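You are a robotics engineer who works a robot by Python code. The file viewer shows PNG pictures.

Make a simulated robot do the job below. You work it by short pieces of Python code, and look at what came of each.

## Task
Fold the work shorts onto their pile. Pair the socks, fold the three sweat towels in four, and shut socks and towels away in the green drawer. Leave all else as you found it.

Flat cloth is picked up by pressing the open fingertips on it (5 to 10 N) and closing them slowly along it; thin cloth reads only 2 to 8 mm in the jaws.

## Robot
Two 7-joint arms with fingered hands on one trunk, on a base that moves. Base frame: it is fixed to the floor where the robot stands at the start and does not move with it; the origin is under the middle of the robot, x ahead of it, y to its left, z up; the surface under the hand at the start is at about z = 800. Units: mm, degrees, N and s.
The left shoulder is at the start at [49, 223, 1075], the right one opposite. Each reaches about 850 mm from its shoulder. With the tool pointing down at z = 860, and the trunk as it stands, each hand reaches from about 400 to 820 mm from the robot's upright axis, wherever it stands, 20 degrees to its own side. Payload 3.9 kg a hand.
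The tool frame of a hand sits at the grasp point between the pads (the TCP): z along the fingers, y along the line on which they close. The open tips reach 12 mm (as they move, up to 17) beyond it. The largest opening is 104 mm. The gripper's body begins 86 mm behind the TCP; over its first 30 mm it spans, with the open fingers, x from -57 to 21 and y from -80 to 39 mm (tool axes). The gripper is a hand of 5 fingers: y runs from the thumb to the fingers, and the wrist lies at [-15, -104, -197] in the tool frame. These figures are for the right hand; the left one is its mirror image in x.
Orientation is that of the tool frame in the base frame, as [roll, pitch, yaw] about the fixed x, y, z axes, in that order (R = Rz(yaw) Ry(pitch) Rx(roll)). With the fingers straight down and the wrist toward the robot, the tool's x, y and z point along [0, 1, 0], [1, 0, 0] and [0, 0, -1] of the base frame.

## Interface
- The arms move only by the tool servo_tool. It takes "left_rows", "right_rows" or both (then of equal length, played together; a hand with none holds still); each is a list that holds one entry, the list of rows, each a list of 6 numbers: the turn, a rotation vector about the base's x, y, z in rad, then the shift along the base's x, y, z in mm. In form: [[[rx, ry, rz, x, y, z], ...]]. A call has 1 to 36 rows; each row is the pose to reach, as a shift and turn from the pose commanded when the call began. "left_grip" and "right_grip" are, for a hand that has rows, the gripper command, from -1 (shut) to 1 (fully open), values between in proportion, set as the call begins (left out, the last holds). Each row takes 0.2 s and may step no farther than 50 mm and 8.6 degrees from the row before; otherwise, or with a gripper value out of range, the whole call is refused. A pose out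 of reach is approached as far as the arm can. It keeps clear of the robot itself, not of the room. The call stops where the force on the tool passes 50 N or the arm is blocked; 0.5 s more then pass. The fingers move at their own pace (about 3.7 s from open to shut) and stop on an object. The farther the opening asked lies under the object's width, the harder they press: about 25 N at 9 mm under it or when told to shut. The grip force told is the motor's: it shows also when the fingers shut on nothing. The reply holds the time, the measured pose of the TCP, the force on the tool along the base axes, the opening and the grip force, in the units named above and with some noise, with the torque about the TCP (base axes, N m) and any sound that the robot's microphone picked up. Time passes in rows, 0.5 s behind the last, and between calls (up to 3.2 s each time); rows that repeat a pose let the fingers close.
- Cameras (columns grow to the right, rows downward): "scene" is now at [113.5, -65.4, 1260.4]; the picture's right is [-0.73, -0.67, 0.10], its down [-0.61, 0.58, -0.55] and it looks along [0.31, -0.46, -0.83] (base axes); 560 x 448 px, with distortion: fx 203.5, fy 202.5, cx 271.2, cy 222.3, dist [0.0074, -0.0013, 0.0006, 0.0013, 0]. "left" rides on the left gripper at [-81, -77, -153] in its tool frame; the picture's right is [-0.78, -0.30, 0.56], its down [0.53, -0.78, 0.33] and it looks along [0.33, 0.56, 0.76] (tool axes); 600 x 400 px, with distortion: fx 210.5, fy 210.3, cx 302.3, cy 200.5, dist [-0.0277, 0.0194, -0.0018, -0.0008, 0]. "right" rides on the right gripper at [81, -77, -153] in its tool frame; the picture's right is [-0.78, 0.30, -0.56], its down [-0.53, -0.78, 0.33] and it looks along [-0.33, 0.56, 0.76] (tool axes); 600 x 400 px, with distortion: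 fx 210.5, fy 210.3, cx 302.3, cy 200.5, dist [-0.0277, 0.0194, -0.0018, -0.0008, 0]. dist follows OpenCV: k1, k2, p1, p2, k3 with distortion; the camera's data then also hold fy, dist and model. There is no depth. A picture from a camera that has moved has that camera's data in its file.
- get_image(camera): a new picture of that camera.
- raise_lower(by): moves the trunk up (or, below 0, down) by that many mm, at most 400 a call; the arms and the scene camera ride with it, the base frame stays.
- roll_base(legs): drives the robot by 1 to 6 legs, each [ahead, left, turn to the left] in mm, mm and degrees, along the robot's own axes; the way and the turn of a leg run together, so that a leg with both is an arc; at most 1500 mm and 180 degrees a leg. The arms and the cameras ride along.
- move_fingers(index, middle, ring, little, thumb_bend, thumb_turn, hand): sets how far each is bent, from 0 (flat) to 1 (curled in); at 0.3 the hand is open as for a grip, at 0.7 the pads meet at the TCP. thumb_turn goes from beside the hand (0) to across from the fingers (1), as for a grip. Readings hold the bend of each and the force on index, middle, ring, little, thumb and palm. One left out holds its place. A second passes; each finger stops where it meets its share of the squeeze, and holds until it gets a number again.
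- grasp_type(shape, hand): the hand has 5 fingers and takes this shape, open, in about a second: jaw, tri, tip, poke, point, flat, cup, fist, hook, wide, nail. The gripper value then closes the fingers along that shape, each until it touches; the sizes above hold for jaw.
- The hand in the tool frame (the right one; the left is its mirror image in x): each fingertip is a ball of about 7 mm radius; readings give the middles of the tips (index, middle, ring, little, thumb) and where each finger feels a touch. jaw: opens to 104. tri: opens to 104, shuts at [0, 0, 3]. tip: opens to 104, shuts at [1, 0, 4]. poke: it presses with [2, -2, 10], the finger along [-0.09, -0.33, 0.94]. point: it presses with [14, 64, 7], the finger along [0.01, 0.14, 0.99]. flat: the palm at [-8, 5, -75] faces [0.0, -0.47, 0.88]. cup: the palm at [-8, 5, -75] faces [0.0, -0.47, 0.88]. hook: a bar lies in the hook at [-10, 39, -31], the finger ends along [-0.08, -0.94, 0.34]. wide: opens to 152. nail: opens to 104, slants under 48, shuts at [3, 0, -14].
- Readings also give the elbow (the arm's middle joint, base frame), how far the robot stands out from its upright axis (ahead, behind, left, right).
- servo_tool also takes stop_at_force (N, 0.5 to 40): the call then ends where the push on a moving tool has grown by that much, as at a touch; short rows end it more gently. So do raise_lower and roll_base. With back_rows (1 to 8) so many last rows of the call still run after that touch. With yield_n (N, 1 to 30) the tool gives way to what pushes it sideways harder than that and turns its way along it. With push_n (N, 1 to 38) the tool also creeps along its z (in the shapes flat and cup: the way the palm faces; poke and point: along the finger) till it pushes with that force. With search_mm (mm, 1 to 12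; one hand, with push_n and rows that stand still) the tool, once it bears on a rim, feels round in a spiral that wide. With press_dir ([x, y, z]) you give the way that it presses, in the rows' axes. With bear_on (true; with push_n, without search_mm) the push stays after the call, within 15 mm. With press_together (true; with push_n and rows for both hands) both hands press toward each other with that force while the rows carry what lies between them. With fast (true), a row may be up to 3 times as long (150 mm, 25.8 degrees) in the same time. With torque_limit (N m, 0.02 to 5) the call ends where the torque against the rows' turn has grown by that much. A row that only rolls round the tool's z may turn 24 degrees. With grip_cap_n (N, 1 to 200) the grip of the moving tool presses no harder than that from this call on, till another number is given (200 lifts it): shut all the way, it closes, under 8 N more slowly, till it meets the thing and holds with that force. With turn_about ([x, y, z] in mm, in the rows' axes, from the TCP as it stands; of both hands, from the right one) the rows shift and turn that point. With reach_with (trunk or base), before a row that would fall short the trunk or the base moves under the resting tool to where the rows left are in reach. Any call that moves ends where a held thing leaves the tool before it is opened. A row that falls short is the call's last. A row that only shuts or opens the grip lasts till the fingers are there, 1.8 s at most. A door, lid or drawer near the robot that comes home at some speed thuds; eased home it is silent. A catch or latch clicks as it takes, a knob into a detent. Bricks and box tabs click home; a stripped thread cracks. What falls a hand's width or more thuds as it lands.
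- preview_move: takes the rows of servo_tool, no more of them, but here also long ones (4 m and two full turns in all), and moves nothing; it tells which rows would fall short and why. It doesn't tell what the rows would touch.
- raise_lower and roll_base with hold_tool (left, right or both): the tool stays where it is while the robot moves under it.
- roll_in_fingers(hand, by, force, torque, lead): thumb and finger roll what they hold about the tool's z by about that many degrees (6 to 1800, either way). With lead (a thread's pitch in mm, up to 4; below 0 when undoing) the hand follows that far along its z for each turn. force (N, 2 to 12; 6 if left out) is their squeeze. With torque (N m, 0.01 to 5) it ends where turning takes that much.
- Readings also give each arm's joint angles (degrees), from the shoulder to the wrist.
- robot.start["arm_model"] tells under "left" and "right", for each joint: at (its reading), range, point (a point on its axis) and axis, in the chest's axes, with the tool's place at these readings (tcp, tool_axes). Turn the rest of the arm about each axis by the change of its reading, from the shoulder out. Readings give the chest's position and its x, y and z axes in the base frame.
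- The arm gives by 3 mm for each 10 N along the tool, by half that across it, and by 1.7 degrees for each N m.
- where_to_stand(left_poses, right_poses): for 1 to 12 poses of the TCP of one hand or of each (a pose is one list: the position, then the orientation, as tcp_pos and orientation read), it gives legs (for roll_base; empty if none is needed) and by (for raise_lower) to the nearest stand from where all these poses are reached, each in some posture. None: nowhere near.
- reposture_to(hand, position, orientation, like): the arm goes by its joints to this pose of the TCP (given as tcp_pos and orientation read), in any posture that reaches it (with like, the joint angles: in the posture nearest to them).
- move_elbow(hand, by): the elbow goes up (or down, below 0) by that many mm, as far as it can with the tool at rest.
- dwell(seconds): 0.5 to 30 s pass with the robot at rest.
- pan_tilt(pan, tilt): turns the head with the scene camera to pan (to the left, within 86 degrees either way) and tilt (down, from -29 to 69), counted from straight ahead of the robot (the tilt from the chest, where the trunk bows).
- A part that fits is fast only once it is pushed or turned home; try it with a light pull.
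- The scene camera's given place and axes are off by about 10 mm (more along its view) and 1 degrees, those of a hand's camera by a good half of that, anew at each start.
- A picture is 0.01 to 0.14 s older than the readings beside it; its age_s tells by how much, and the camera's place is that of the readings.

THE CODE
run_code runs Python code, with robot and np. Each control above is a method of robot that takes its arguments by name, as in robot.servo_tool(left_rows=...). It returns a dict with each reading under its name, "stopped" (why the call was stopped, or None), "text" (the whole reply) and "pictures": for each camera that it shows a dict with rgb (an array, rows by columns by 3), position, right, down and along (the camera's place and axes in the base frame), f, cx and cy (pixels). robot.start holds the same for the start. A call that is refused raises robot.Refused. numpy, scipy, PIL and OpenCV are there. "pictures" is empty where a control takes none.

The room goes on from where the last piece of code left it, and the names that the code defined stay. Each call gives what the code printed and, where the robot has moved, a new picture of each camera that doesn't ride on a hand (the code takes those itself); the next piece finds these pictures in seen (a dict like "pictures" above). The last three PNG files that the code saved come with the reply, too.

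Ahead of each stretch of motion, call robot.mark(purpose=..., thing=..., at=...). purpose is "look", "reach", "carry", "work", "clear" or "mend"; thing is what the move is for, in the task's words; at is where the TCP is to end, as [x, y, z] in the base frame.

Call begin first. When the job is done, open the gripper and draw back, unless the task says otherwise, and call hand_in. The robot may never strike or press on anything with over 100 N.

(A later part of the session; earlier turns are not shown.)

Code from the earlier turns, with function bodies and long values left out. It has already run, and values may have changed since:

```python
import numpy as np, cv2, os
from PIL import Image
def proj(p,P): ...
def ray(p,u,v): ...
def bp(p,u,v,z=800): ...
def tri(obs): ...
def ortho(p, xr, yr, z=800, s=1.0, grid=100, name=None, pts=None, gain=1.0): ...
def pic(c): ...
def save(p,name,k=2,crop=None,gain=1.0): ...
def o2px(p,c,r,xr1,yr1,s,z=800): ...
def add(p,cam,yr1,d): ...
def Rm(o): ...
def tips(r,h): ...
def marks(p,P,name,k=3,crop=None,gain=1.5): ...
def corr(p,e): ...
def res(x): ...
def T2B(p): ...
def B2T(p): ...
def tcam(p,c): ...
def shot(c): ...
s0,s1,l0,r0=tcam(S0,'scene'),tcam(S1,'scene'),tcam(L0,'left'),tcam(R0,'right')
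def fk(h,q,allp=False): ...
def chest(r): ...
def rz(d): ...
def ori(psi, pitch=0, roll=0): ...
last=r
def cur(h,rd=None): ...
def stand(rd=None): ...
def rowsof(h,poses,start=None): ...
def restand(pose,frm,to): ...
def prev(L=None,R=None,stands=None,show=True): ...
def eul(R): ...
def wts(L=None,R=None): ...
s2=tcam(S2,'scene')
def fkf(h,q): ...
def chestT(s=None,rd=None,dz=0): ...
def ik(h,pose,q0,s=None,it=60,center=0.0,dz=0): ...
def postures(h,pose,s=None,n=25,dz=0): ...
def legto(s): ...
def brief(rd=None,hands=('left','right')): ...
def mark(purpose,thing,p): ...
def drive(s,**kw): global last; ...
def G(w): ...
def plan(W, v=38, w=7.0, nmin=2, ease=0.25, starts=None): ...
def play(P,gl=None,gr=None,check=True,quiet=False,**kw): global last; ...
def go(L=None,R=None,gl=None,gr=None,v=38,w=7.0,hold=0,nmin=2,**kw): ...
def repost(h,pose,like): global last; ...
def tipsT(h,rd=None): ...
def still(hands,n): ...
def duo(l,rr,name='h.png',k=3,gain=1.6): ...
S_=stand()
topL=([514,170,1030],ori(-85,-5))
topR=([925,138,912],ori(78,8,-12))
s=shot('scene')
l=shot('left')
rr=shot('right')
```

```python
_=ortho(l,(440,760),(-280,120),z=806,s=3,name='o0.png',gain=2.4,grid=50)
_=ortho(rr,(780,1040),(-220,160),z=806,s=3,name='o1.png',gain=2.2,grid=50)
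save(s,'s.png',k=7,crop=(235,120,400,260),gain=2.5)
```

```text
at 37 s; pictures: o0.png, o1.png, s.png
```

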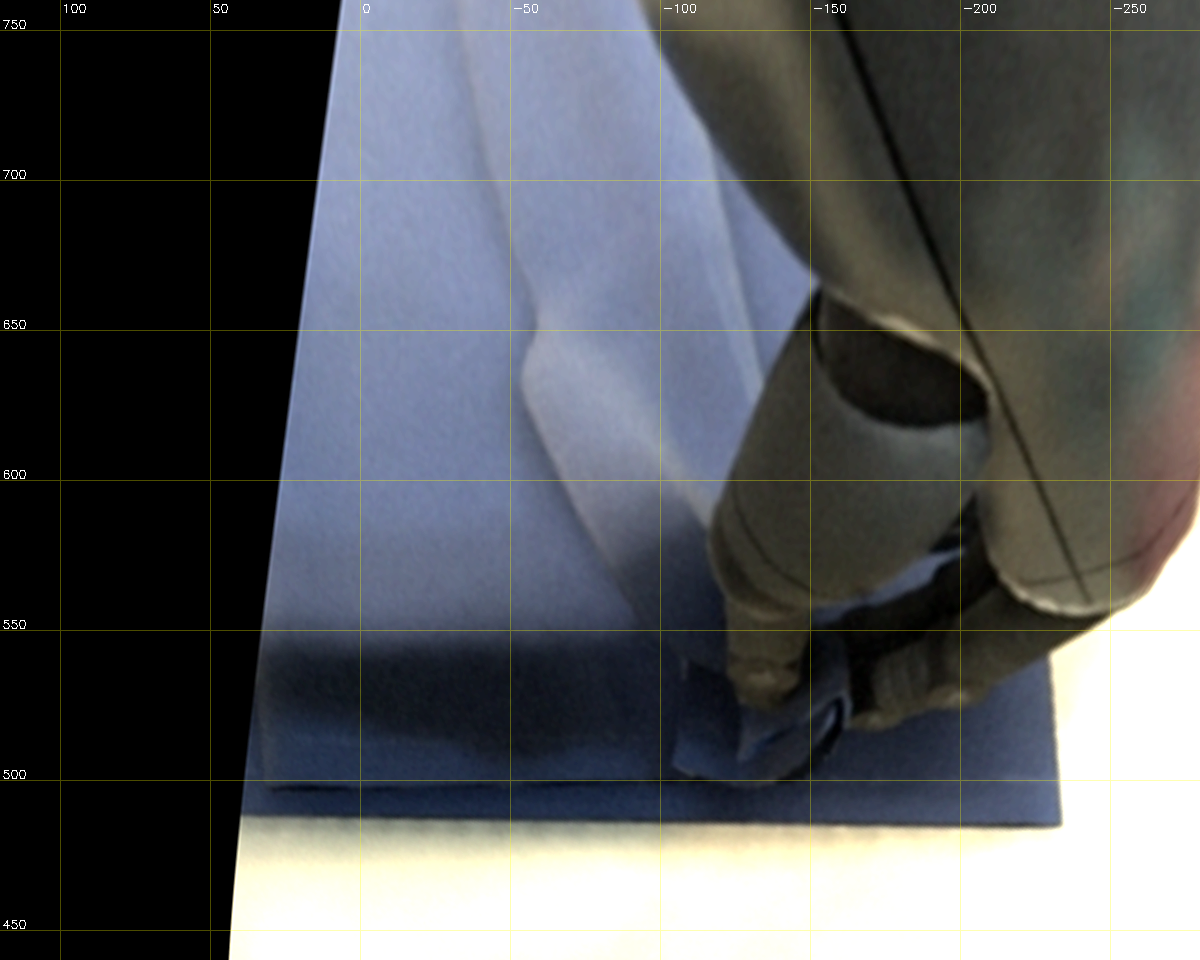

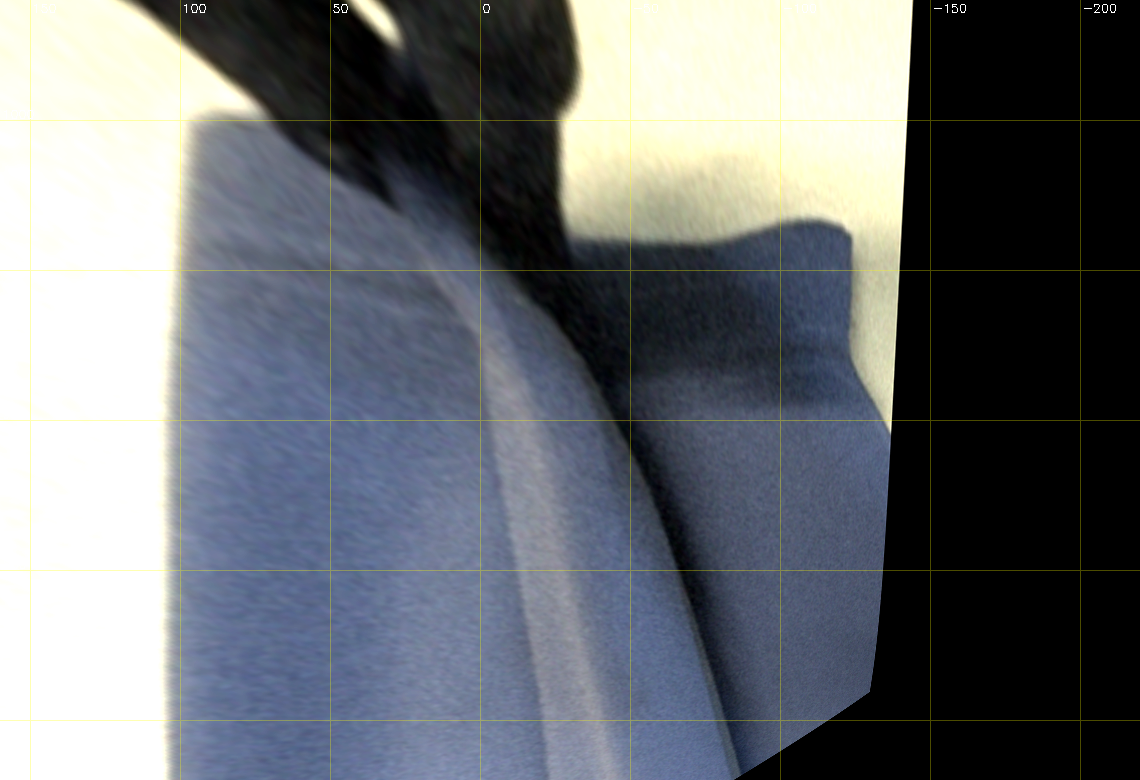

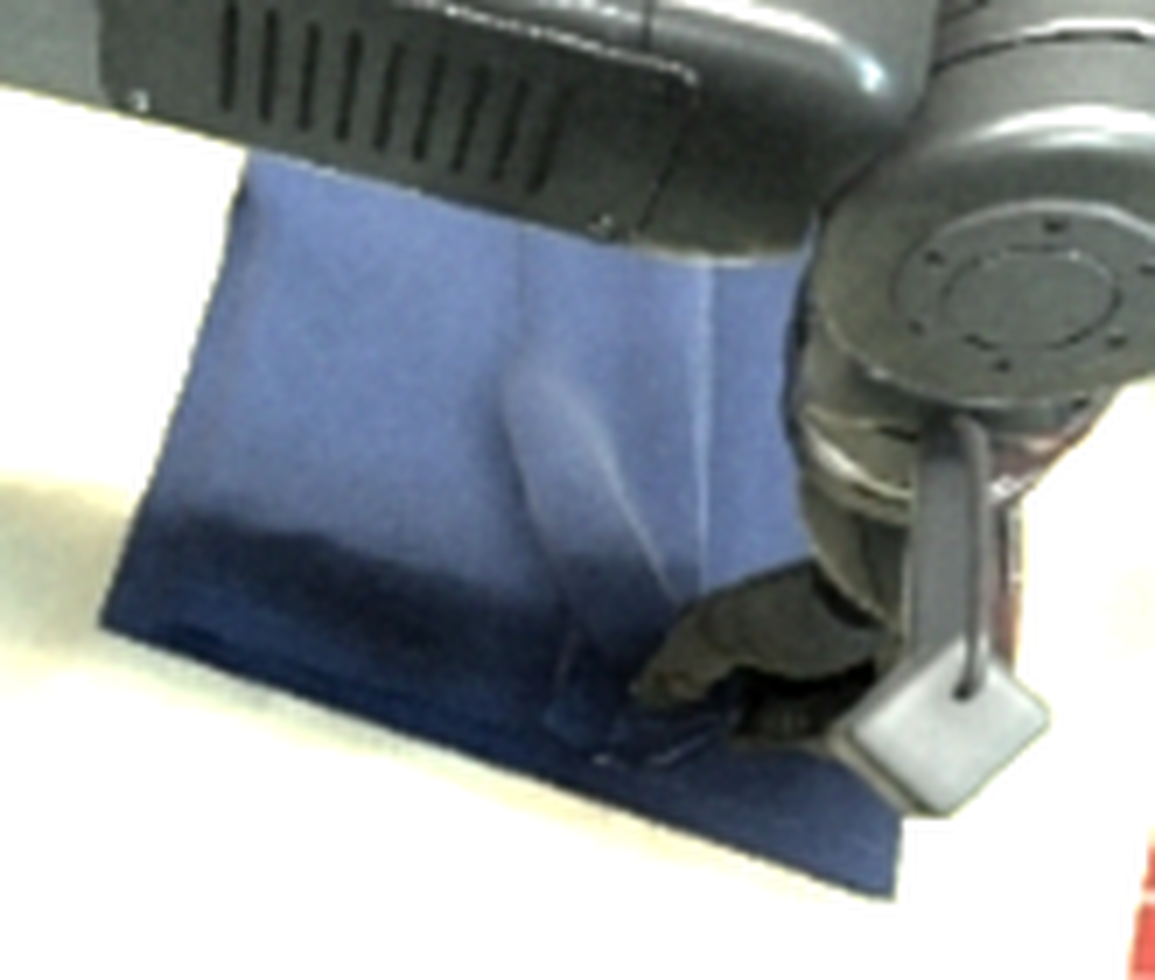

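```python
mark('clear','work shorts',[510,-150,838])
go(L=[([509,-150,838],ori(-85,-20))],R=[([927,-42,838],ori(82,18,-12))],gl=G(50),gr=G(50),nmin=8)
s=shot('scene');l=shot('left');rr=shot('right');save(l,'l.png',gain=2);save(rr,'r.png',gain=1.8)
```

```text
t 39.2 stopped None stand [ 197.8 -121.3   20.5] chestz 1079.7 {}
  left [ 509.2 -150.   838.3] z [-0.03  0.35 -0.94] psi -85 F [0.4 0.8 0.1] gap 50.2 grip 0.0 ff [0.0, 0.0, 0.1, 0.1, 0.0, 0.0] q [97, -4, -92, 104, 88, -72, 2]
  right [926.7 -41.5 837. ] z [ 0.25  0.27 -0.93] psi 82 F [0.3 0.1 0. ] gap 49.7 grip 0.1 ff [0.0, 0.0, 0.1, 0.1, 0.1, 0.0] q [68, 26, -36, 56, 82, -59, -59]
  extra {"left joints allow a turn about the tool's z of": [80.0, -90.0], "right joints allow a turn about the tool's z of": [100.0, -30.0]}
at 39 s; pictures: scene, l.png, r.png
```

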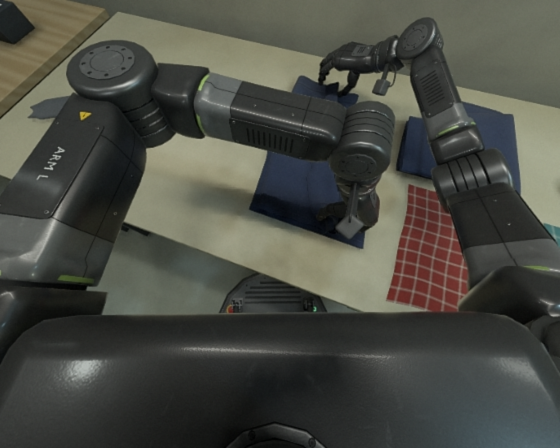

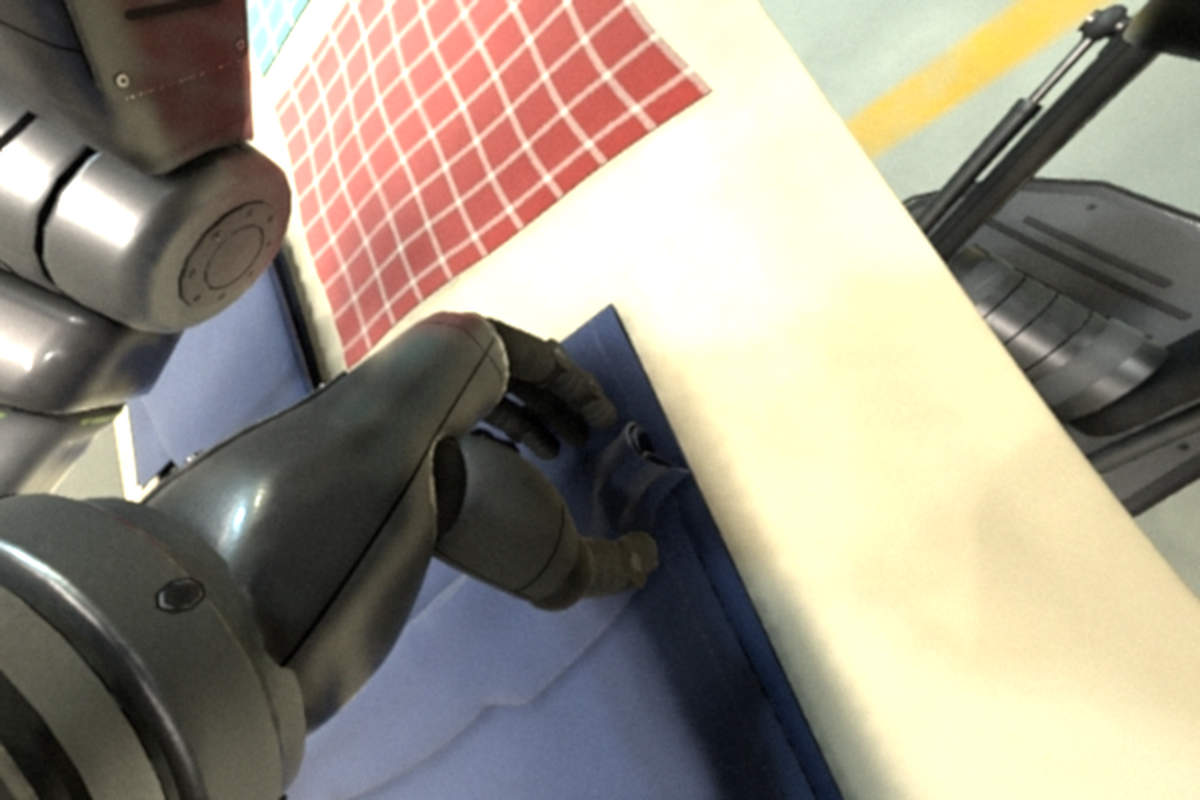

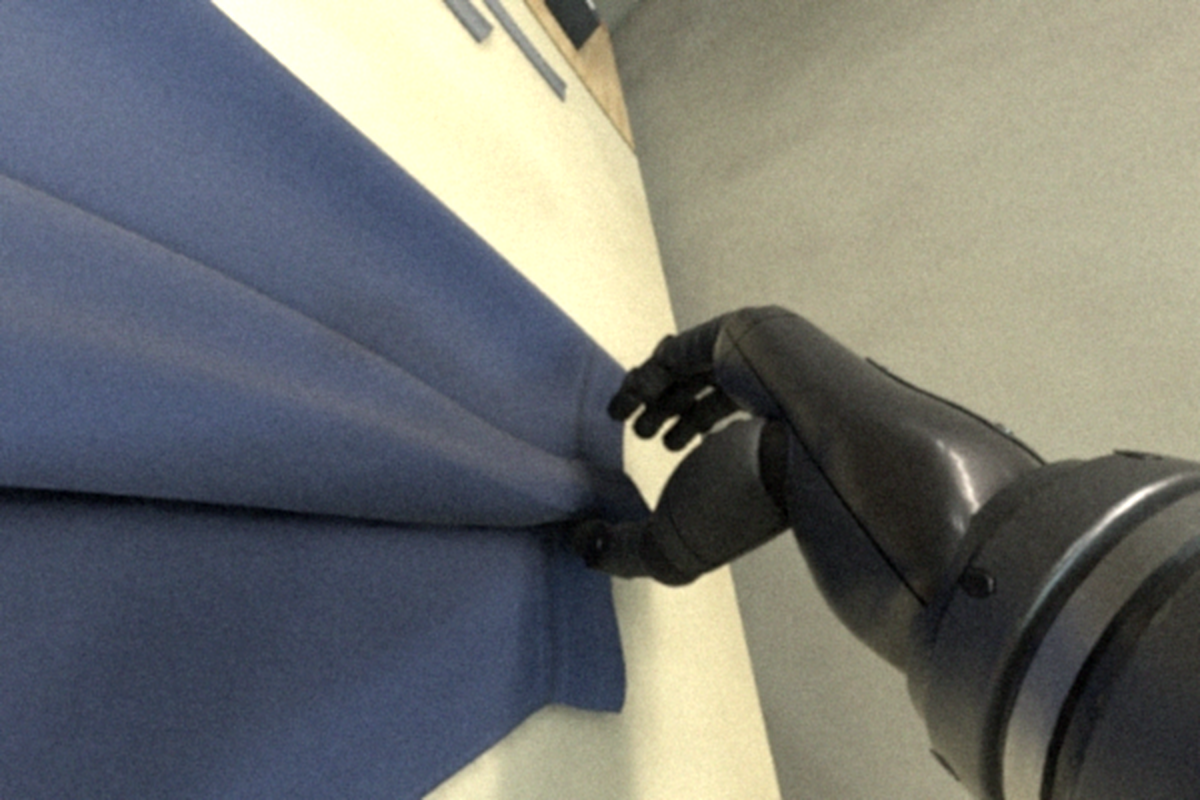

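```python
def avg(c,n=4):
    ps=[pic(c) for _ in range(n)];p=dict(ps[-1]);p['rgb']=np.mean([q['rgb'] for q in ps],0).round().astype(np.uint8);return tcam(p,c)
def enh(a,lo=10,hi=130):
    return (np.clip((a.astype(float)-lo)/(hi-lo),0,1)**0.8*255).astype(np.uint8)
def oe(p,xr,yr,z,s,name=None,lo=10,hi=130,**k):
    q=dict(p);q['rgb']=enh(p['rgb'],lo,hi);return ortho(q,xr,yr,z=z,s=s,name=name,**k)
l=avg('left');rr=avg('right')
print(np.abs(pic('left')['rgb'].astype(int)-pic('left')['rgb']).mean())
_=oe(l,(460,800),(-260,60),810,3.2,'o0.png',lo=5,hi=120,grid=25,pts=tipsT('left'))
_=oe(rr,(760,1020),(-200,140),812,3.2,'o1.png',lo=5,hi=120,grid=25,pts=tipsT('right'))
Image.fromarray(np.hstack([enh(l['rgb'][170:330,250:380],5,90),enh(rr['rgb'][180:340,230:360],5,90)])).resize((1300,800),Image.LANCZOS).save('h.png')
```

```text
5.7321027777777775
at 39 s; pictures: o0.png, o1.png, h.png
```

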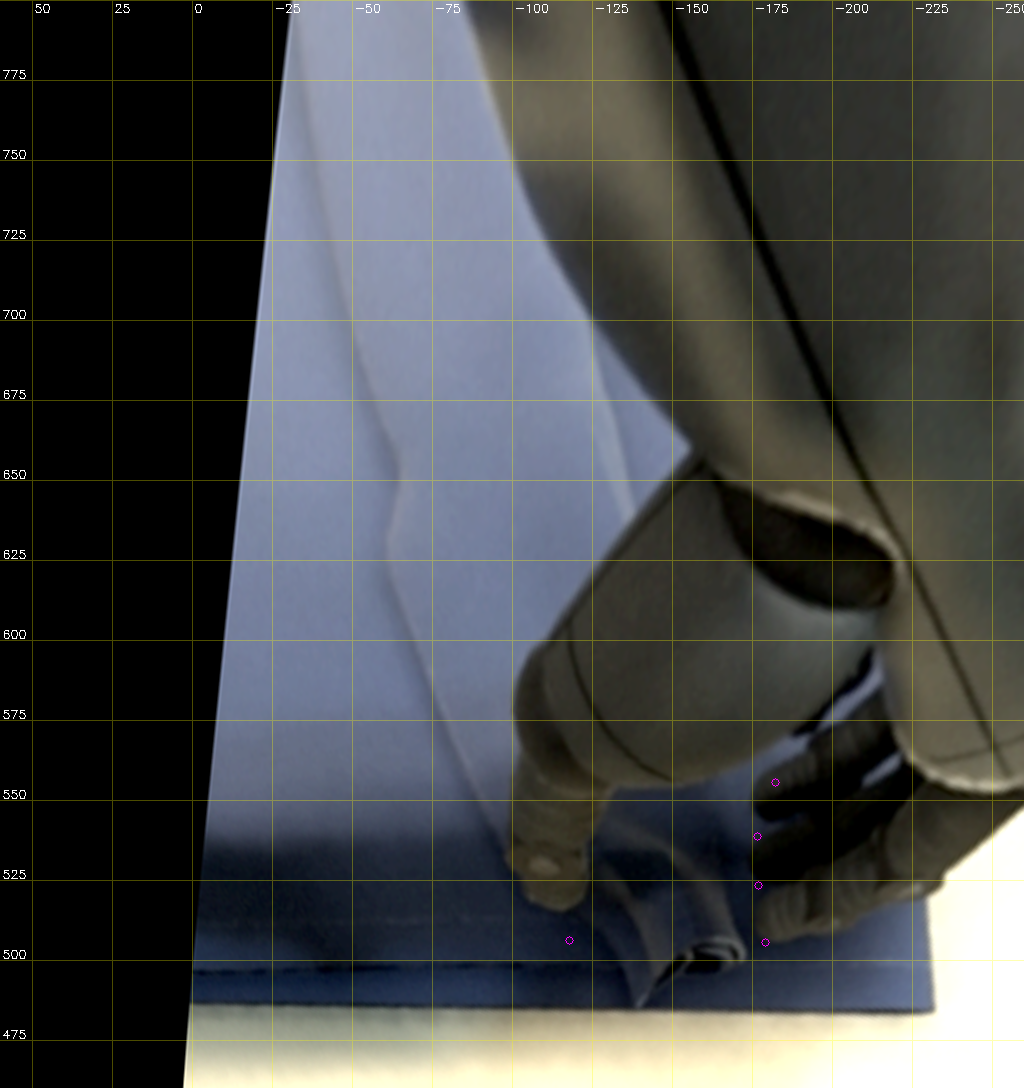

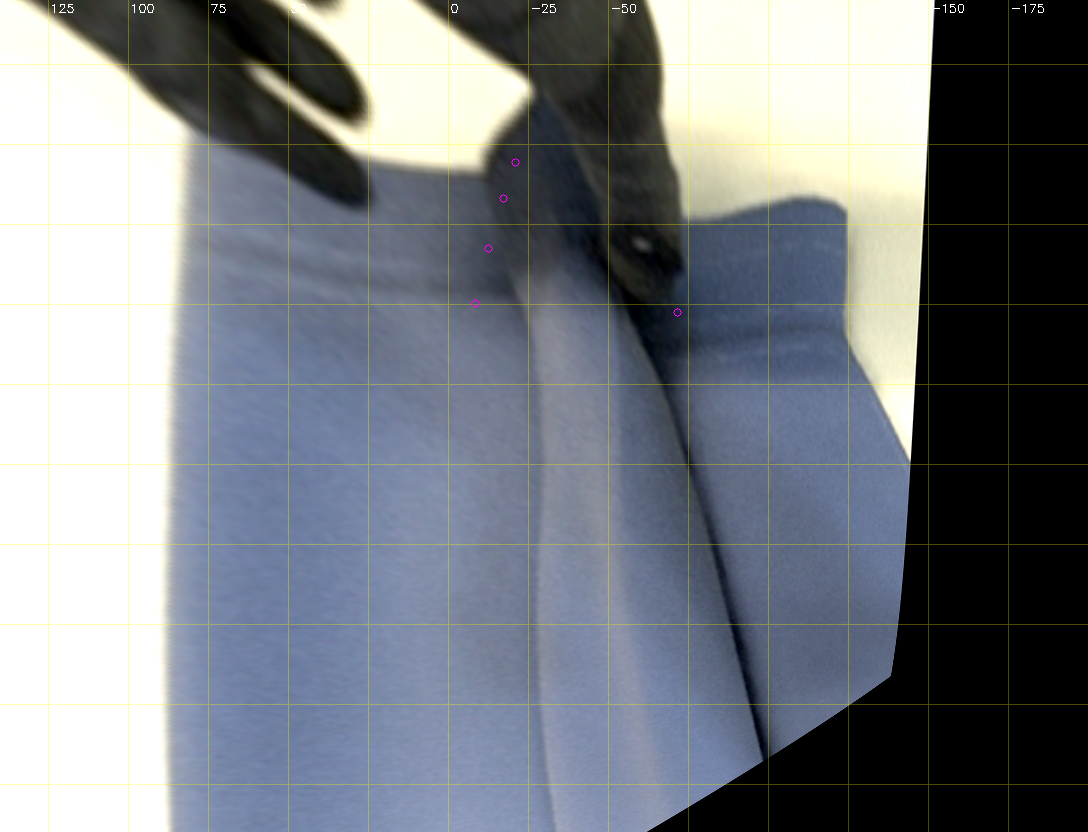

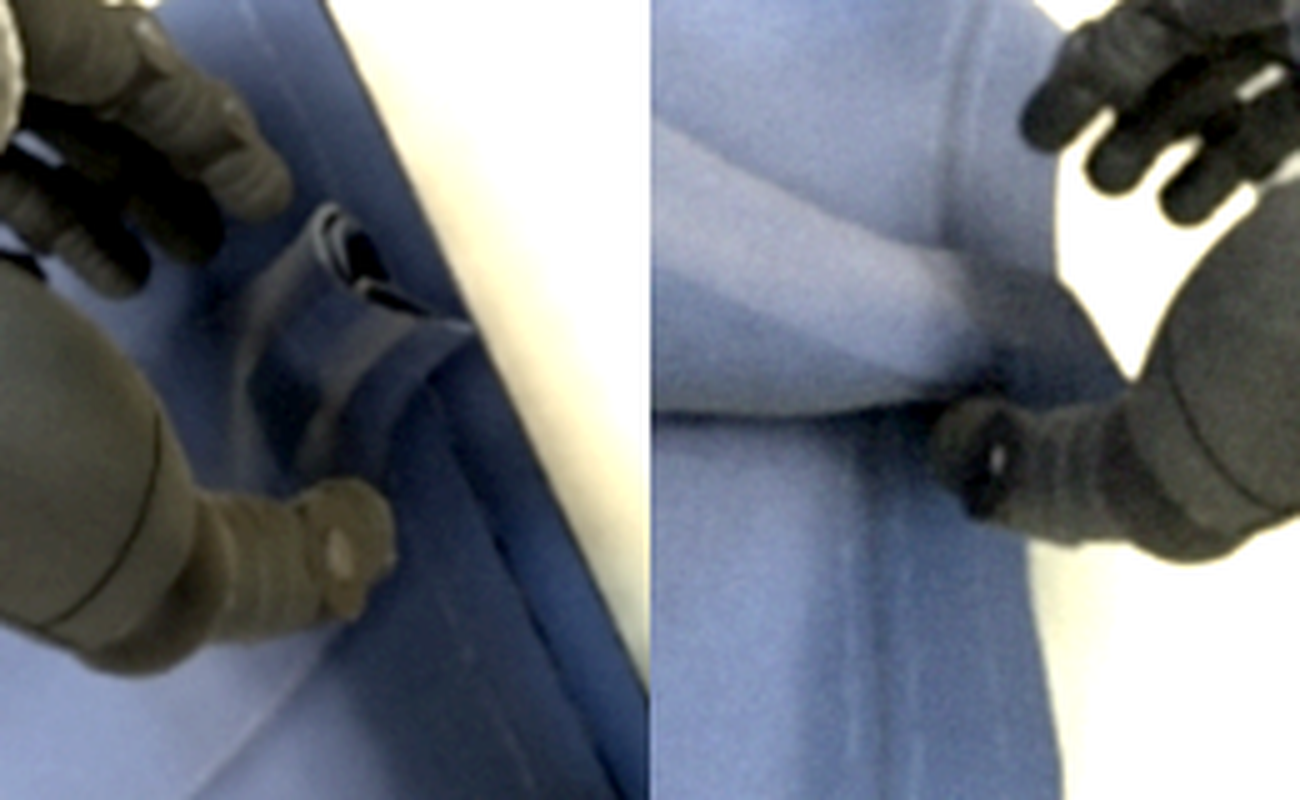

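```python
def attip(h,R_,P,idx=(0,1)):
    t=np.array(last[h+'_fingertips'])[list(idx)].mean(0);return (np.asarray(P,float)-R_@t,R_)
OL=ori(-88,-14);OR=ori(85,-12,-3)
mark('mend','work shorts',attip('left',OL,[605,-70,816])[0])
go(L=[([520,-135,868],ori(-85,-18)),attip('left',OL,[590,-75,850]),attip('left',OL,[605,-70,828])],
   R=[([920,-42,868],ori(82,10,-10)),attip('right',OR,[862,-33,850]),attip('right',OR,[850,-33,828])],v=25)
l=avg('left');rr=avg('right');s=avg('scene')
a=oe(l,(480,760),(-200,40),810,2.8,lo=5,hi=120,grid=25,pts=tipsT('left'))
b=oe(rr,(720,1000),(-160,80),812,2.8,lo=5,hi=120,grid=25,pts=tipsT('right'))
Image.fromarray(np.hstack([a,b])).save('o0.png')
print(tipsT('left').round(),tipsT('right').round())
```

```text
t 41.6 stopped None stand [ 197.8 -121.3   20.5] chestz 1079.2 {}
  left [601.7 -39.7 839.3] z [-0.01  0.24 -0.97] psi -88 F [0.1 0.3 0.1] gap 50.2 grip 0.1 ff [0.0, 0.0, 0.0, 0.0, 0.0, 0.1] q [92, 13, -86, 94, 96, -72, -29]
  right [845.6 -63.4 838.6] z [ 0.04 -0.21 -0.98] psi 85 F [-0.1 -0.   0.3] gap 49.7 grip 0.1 ff [0.0, 0.1, 0.1, 0.0, 0.0, 0.0] q [78, 26, -52, 64, 72, -84, -37]
  extra {"left joints allow a turn about the tool's z of": [110.0, -170.0], "right joints allow a turn about the tool's z of": [160.0, -40.0]}
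[[596. -70. 828.]
 [614. -69. 827.]
 [629. -69. 831.]
 [646. -75. 843.]
 [600.  -7. 844.]] [[842. -32. 828.]
 [859. -34. 829.]
 [876. -35. 833.]
 [891. -31. 846.]
 [842. -96. 843.]]
at 42 s; pictures: scene, o0.png
```

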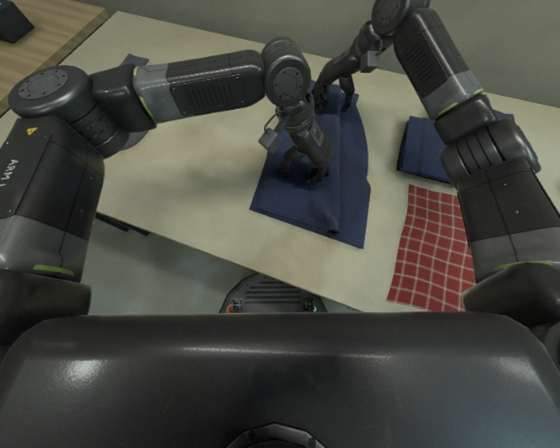

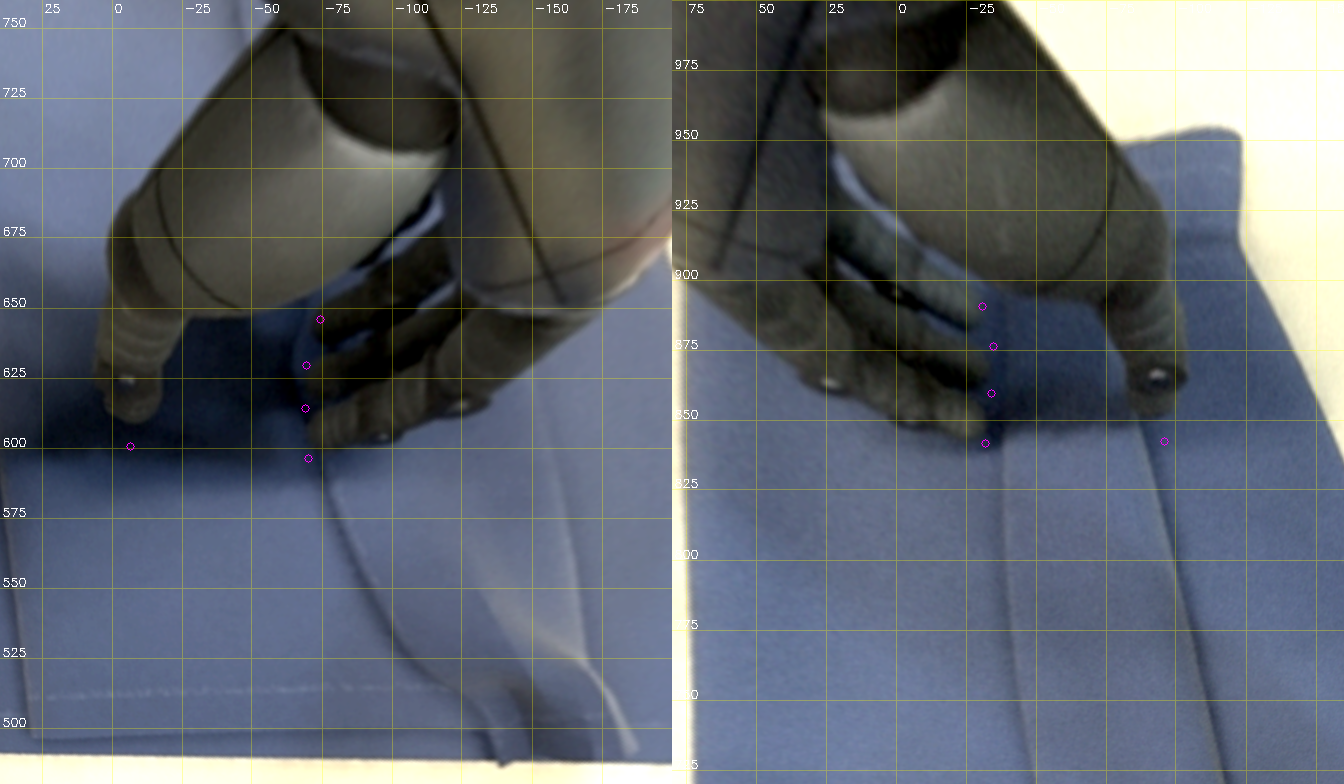

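```python
go(L=[attip('left',OL,[605,-77,817])],R=[attip('right',OR,[850,-43,817])],nmin=3,quiet=True)
play(still(['left','right'],3),push_n=2,check=False)
zl=tipsT('left')[:2,2].mean();zr=tipsT('right')[:2,2].mean();print(zl,zr)
mark('mend','work shorts',attip('left',OL,[605,-160,zl])[0])
go(L=[attip('left',OL,[603,-150,zl])],R=[attip('right',OR,[850,-105,zr])],v=14)
l=avg('left');rr=avg('right');s=avg('scene')
a=oe(l,(460,760),(-280,-20),810,2.6,lo=5,hi=120,grid=25,pts=tipsT('left'))
b=oe(rr,(700,1000),(-220,40),812,2.6,lo=5,hi=120,grid=25,pts=tipsT('right'))
Image.fromarray(np.hstack([a,b])).save('o0.png')
_=oe(s,(440,1020),(-350,150),806,1.8,'o1.png',lo=5,hi=130,grid=50)
```

```text
t 43.7 stopped None stand [ 197.8 -121.3   20.5] chestz 1079.2 {}
  left [600.9 -47.3 826.8] z [-0.01  0.24 -0.97] psi -88 F [0.3 0.3 0.6] gap 50.2 grip 0.0 ff [0.0, 0.0, 0.0, 0.0, 0.0, 0.1] q [91, 12, -87, 94, 94, -71, -29]
  right [845.3 -73.5 825.8] z [ 0.03 -0.21 -0.98] psi 85 F [-0.2  0.3 -0.1] gap 49.7 grip 0.0 ff [0.0, 0.0, 0.0, 0.1, 0.0, 0.1] q [76, 27, -52, 64, 72, -84, -38]
  extra {'left_mean force': [0.2, 0.41, 0.33], 'right_mean force': [0.1, 0.29, 0.0], "left joints allow a turn about the tool's z of": [110.0, -170.0], "right joints allow a turn about the tool's z of": [120.0, -40.0]}
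814.8976648821906 815.2340031554561
t 45.4 stopped None stand [ 197.8 -121.3   20.5] chestz 1079.2 {}
  left [ 599.6 -119.9  827. ] z [-0.    0.24 -0.97] psi -88 F [0.7 0.9 0.6] gap 49.7 grip 0.1 ff [0.1, 0.0, 0.1, 0.1, 0.0, 0.1] q [91, 1, -88, 89, 91, -70, -22]
  right [ 844.4 -135.3  825.1] z [ 0.04 -0.21 -0.98] psi 85 F [-0.2  0.8  0.3] gap 50.4 grip 0.0 ff [0.0, 0.1, 0.1, 0.1, 0.1, 0.1] q [72, 36, -48, 71, 75, -85, -41]
  extra {"left joints allow a turn about the tool's z of": [70.0, -130.0], "right joints allow a turn about the tool's z of": [190.0, -50.0]}
at 45 s; pictures: scene, o0.png, o1.png
```

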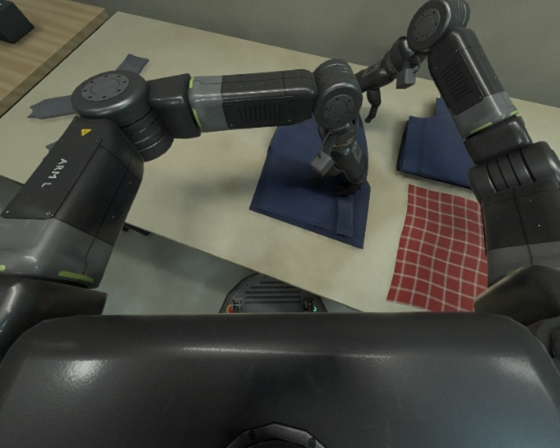

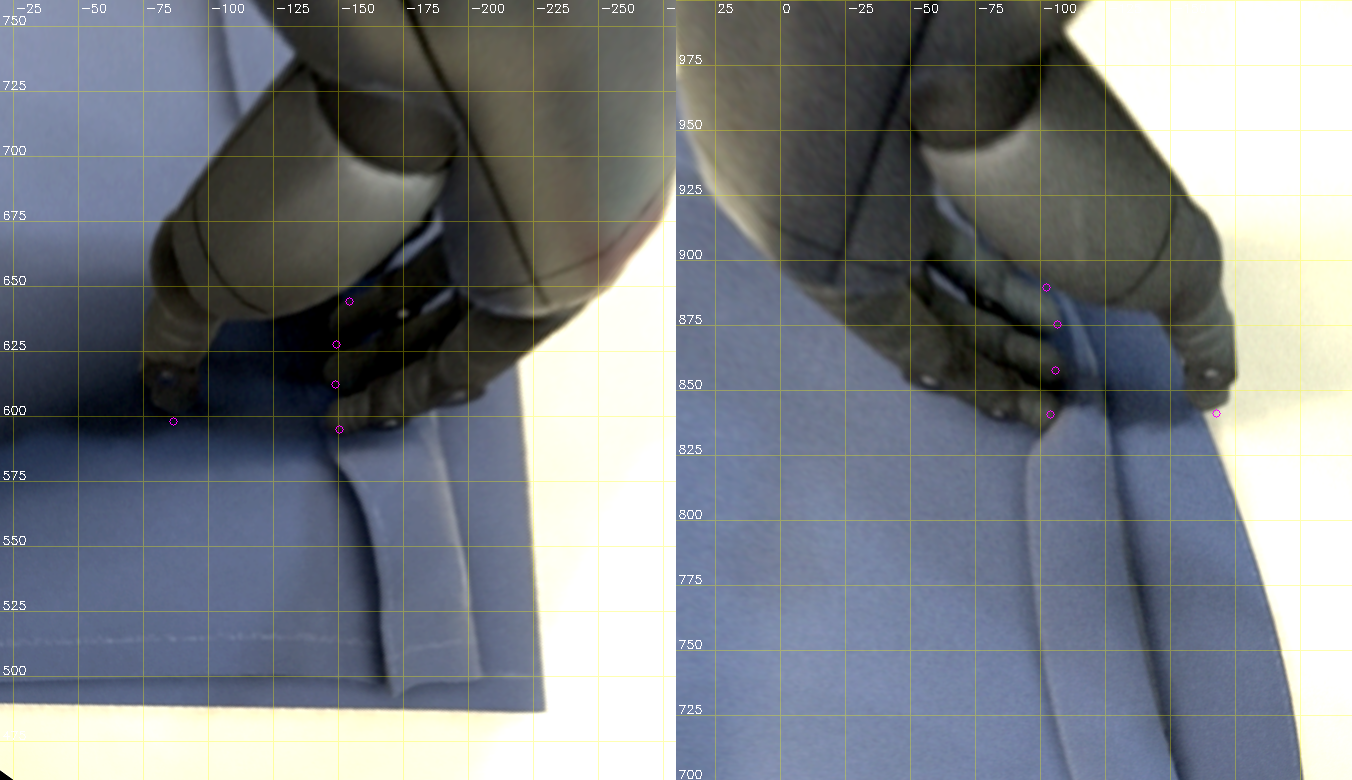

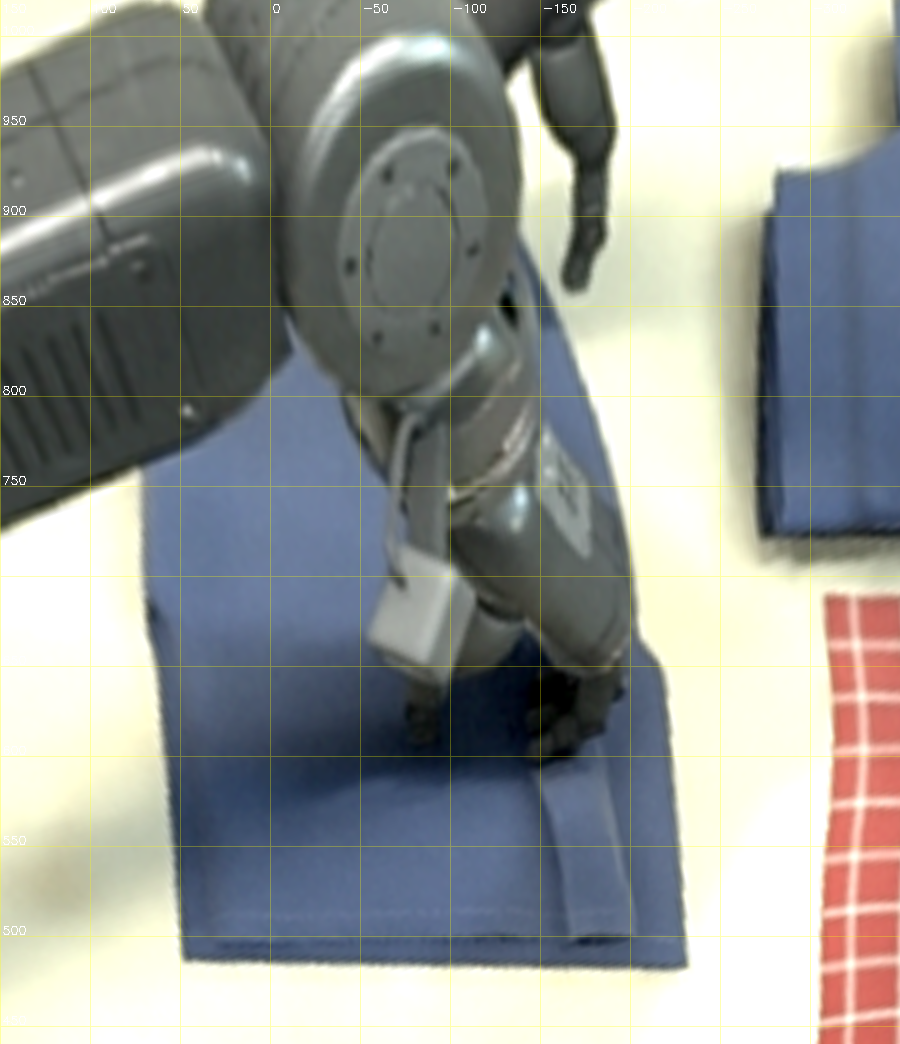

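```python
mark('mend','work shorts',attip('left',OL,[603,-245,850])[0])
go(L=[attip('left',OL,[603,-190,zl-1.5]),attip('left',OL,[603,-238,zl-3]),attip('left',OL,[606,-250,850])],
   R=[attip('right',OR,[850,-132,zr-1.5]),attip('right',OR,[850,-168,zr-3]),attip('right',OR,[845,-180,850])],v=14)
l=avg('left');rr=avg('right');s=avg('scene')
a=oe(l,(460,760),(-300,-40),806,2.6,lo=5,hi=120,grid=25,pts=tipsT('left'))
b=oe(rr,(700,1000),(-240,20),806,2.6,lo=5,hi=120,grid=25,pts=tipsT('right'))
Image.fromarray(np.hstack([a,b])).save('o0.png')
_=oe(s,(440,1020),(-350,150),806,1.8,'o1.png',lo=5,hi=130,grid=50)
save(rr,'r.png',gain=1.8)
```

```text
t 48.1 stopped None stand [ 197.8 -121.4   20.5] chestz 1078.0 {}
  left [ 602.3 -219.9  862. ] z [-0.01  0.24 -0.97] psi -88 F [-0.   0.5  0. ] gap 49.7 grip 0.0 ff [0.1, 0.0, 0.1, 0.1, 0.1, 0.0] q [96, -16, -86, 75, 94, -72, -19]
  right [ 841.  -210.9  860.5] z [ 0.03 -0.21 -0.98] psi 85 F [0.  0.3 0.1] gap 49.7 grip 0.0 ff [0.0, 0.0, 0.0, 0.0, 0.1, 0.1] q [72, 45, -44, 76, 80, -90, -43]
  extra {"left joints allow a turn about the tool's z of": [20.0, -70.0], "right joints allow a turn about the tool's z of": [200.0, -60.0]}
at 48 s; pictures: scene, o0.png, o1.png, r.png
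```

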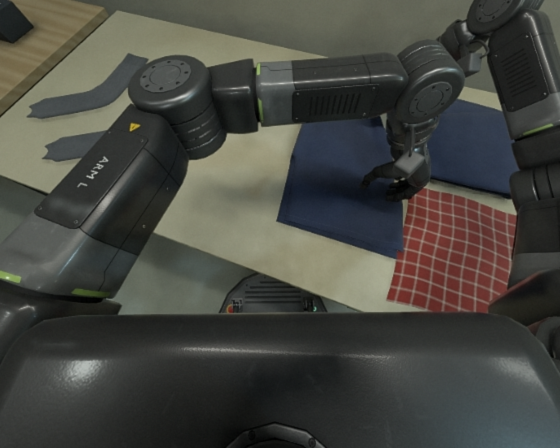

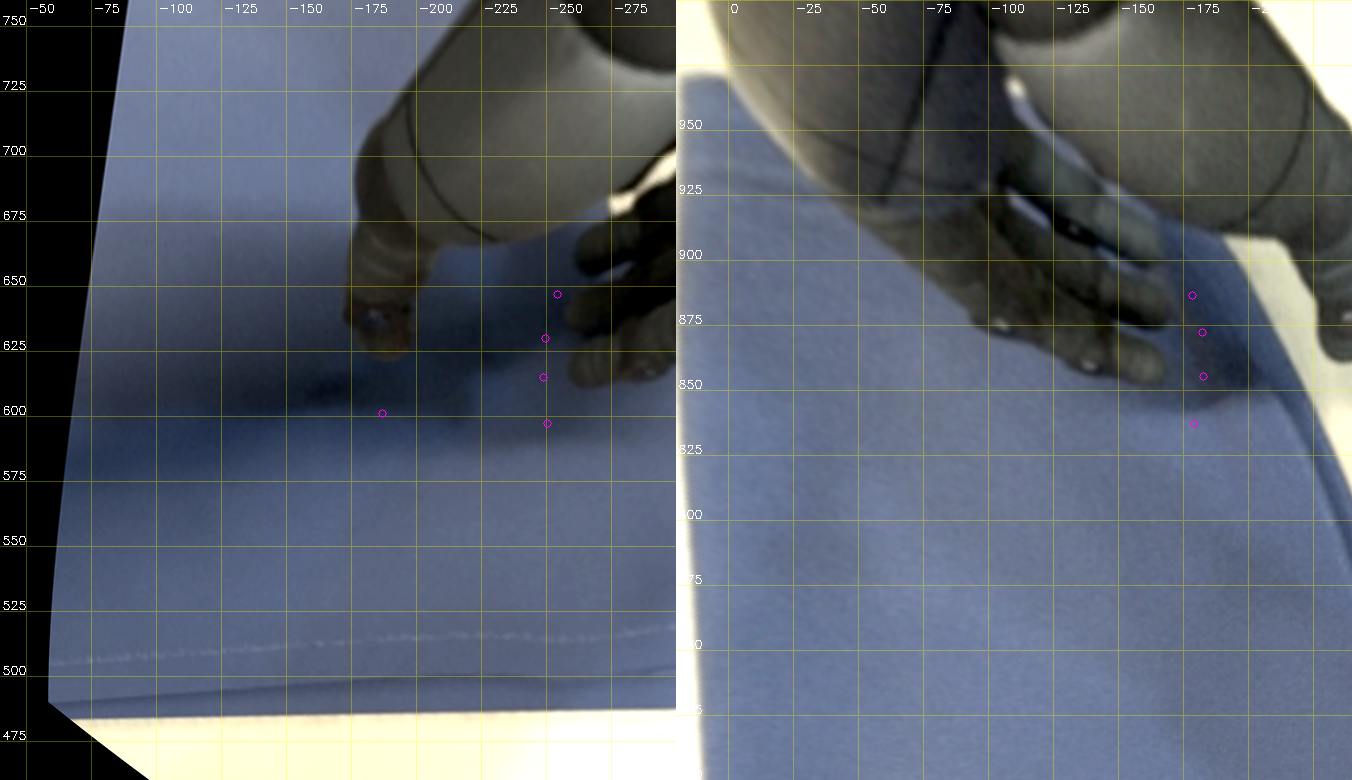

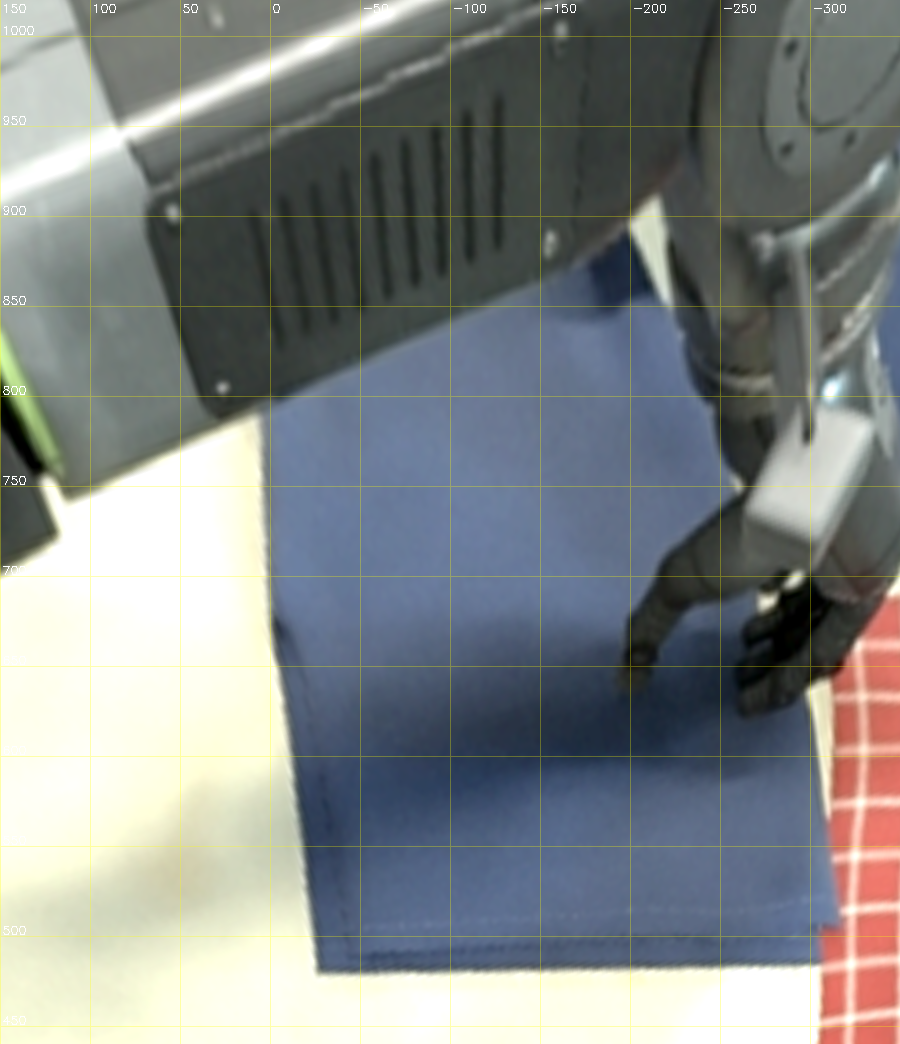

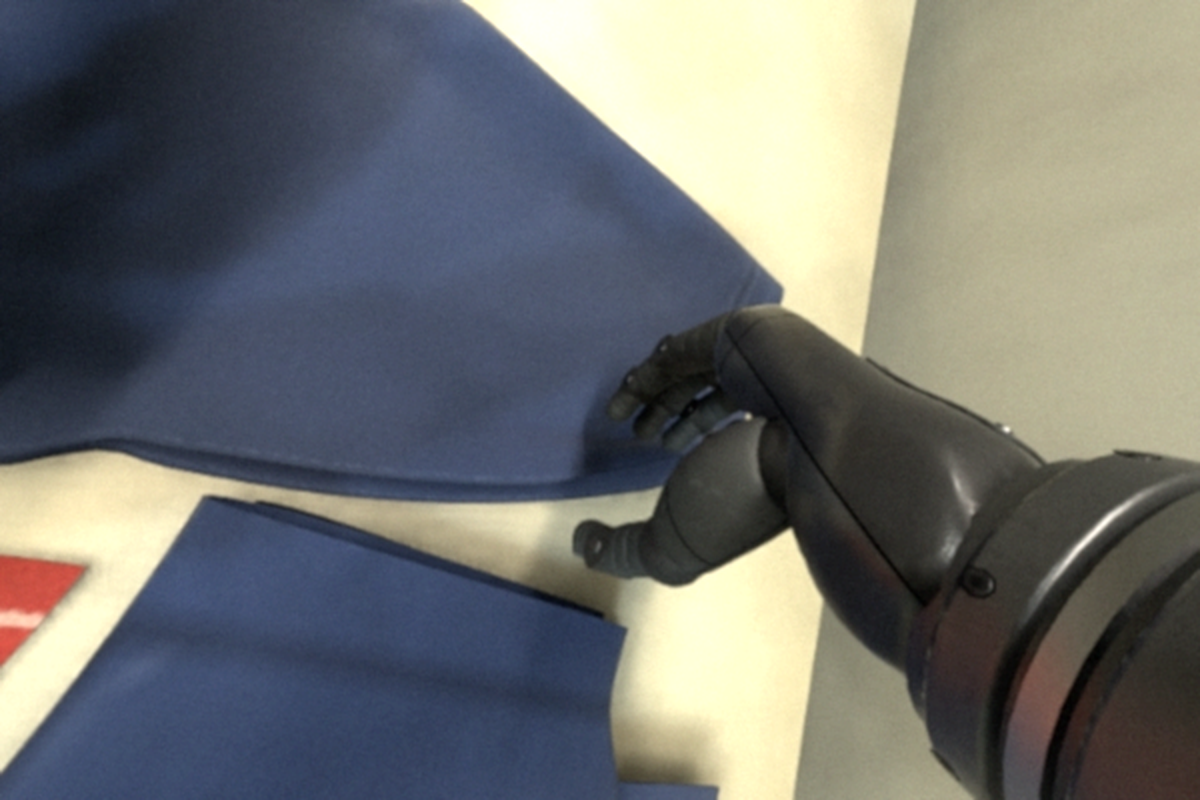

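```python
save(l,'l.png',gain=2)
# pile corners and handle from earlier views
def px(p,c,r,xr1,yr1,s,z): return proj(p,np.array([xr1-r/s,yr1-c/s,z]))
def P2(u,v,k=2): return (u/k-.5+.5/k,v/k-.5+.5/k)
def P6(u,v): return (170+u/6-.5,60+v/6-.5)
print('pile nearleft top',tri([(s0,*P6(262,515)),(s2,*P2(822,217)),(l0,*P2(1003,175)),(r0,*P2(592,220))]))
print('pile waist far',tri([(s0,*P6(127,350)),(s2,*P2(821,128)),(l0,*P2(909,76)),(r0,*P2(669,152))]))
print('pile hem far',tri([(s0,*P6(160,250)),(s2,*P2(865,92)),(r0,*P2(724,172))]))
print('pile far right',tri([(s0,*P6(410,197)),(s2,*P2(992,106)),(r0,*P2(812,277))]))
print('pile near right',tri([(s0,*P6(620,372)),(s2,*P2(1029,226))]))
print('handle left bend',tri([(s0,*P6(903,938)),(s2,*P2(934,517)),(r0,*P2(436,790))]))
print('handle right bend',tri([(s0,*P6(1078,828)),(s2,*P2(1061,540))]))
print('handle left root',tri([(s0,*P6(862,900)),(s2,*P2(928,490))]))
print('drawer bottom left',tri([(s0,*P6(598,1090)),(s2,*P2(767,474)),(s1,*P2(940,772))]))
_=oe(rr,(600,1050),(-600,50),830,2,'o1.png',lo=5,hi=130,grid=50)
```

```text
pile nearleft top (array([ 725.31361137, -279.44153646,  807.48686795]), [np.float64(4.160235619189484), np.float64(1.4766697234448547), np.float64(3.408301779163125), np.float64(2.9283386645102603)])
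pile waist far (array([ 914.61192782, -278.76117583,  815.70700805]), [np.float64(0.20970453537922595), np.float64(1.0780207258025585), np.float64(1.0529596295532557), np.float64(0.4079939933693765)])
pile hem far (array([1009.06407788, -346.90585069,  819.16035648]), [np.float64(2.7587558707443205), np.float64(2.2145741850120544), np.float64(4.737785786252369)])
pile far right (array([1000.61935199, -542.35847136,  822.50212658]), [np.float64(1.0672179326675626), np.float64(0.7369085288844882), np.float64(1.407447013403695)])
pile near right (array([ 732.24047246, -543.83402629,  825.01172558]), [np.float64(0.7858244479391017), np.float64(0.7858244479392638)])
handle left bend (array([ 324.73767908, -469.54479034,  706.0478349 ]), [np.float64(1.6889043205734386), np.float64(0.7580396404758725), np.float64(1.5151839180936983)])
handle right bend (array([ 330.69820223, -640.9305389 ,  692.55399825]), [np.float64(1.7282304011114453), np.float64(1.7282304011113732)])
handle left root (array([ 364.65491725, -473.39736371,  697.46087821]), [np.float64(0.4940217615646204), np.float64(0.49402176156462646)])
drawer bottom left (array([ 362.46114625, -276.19645431,  655.14856066]), [np.float64(0.3762883540370583), np.float64(0.5694850423034999), np.float64(0.859022542994676)])
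at 48 s; pictures: l.png, o1.png
```

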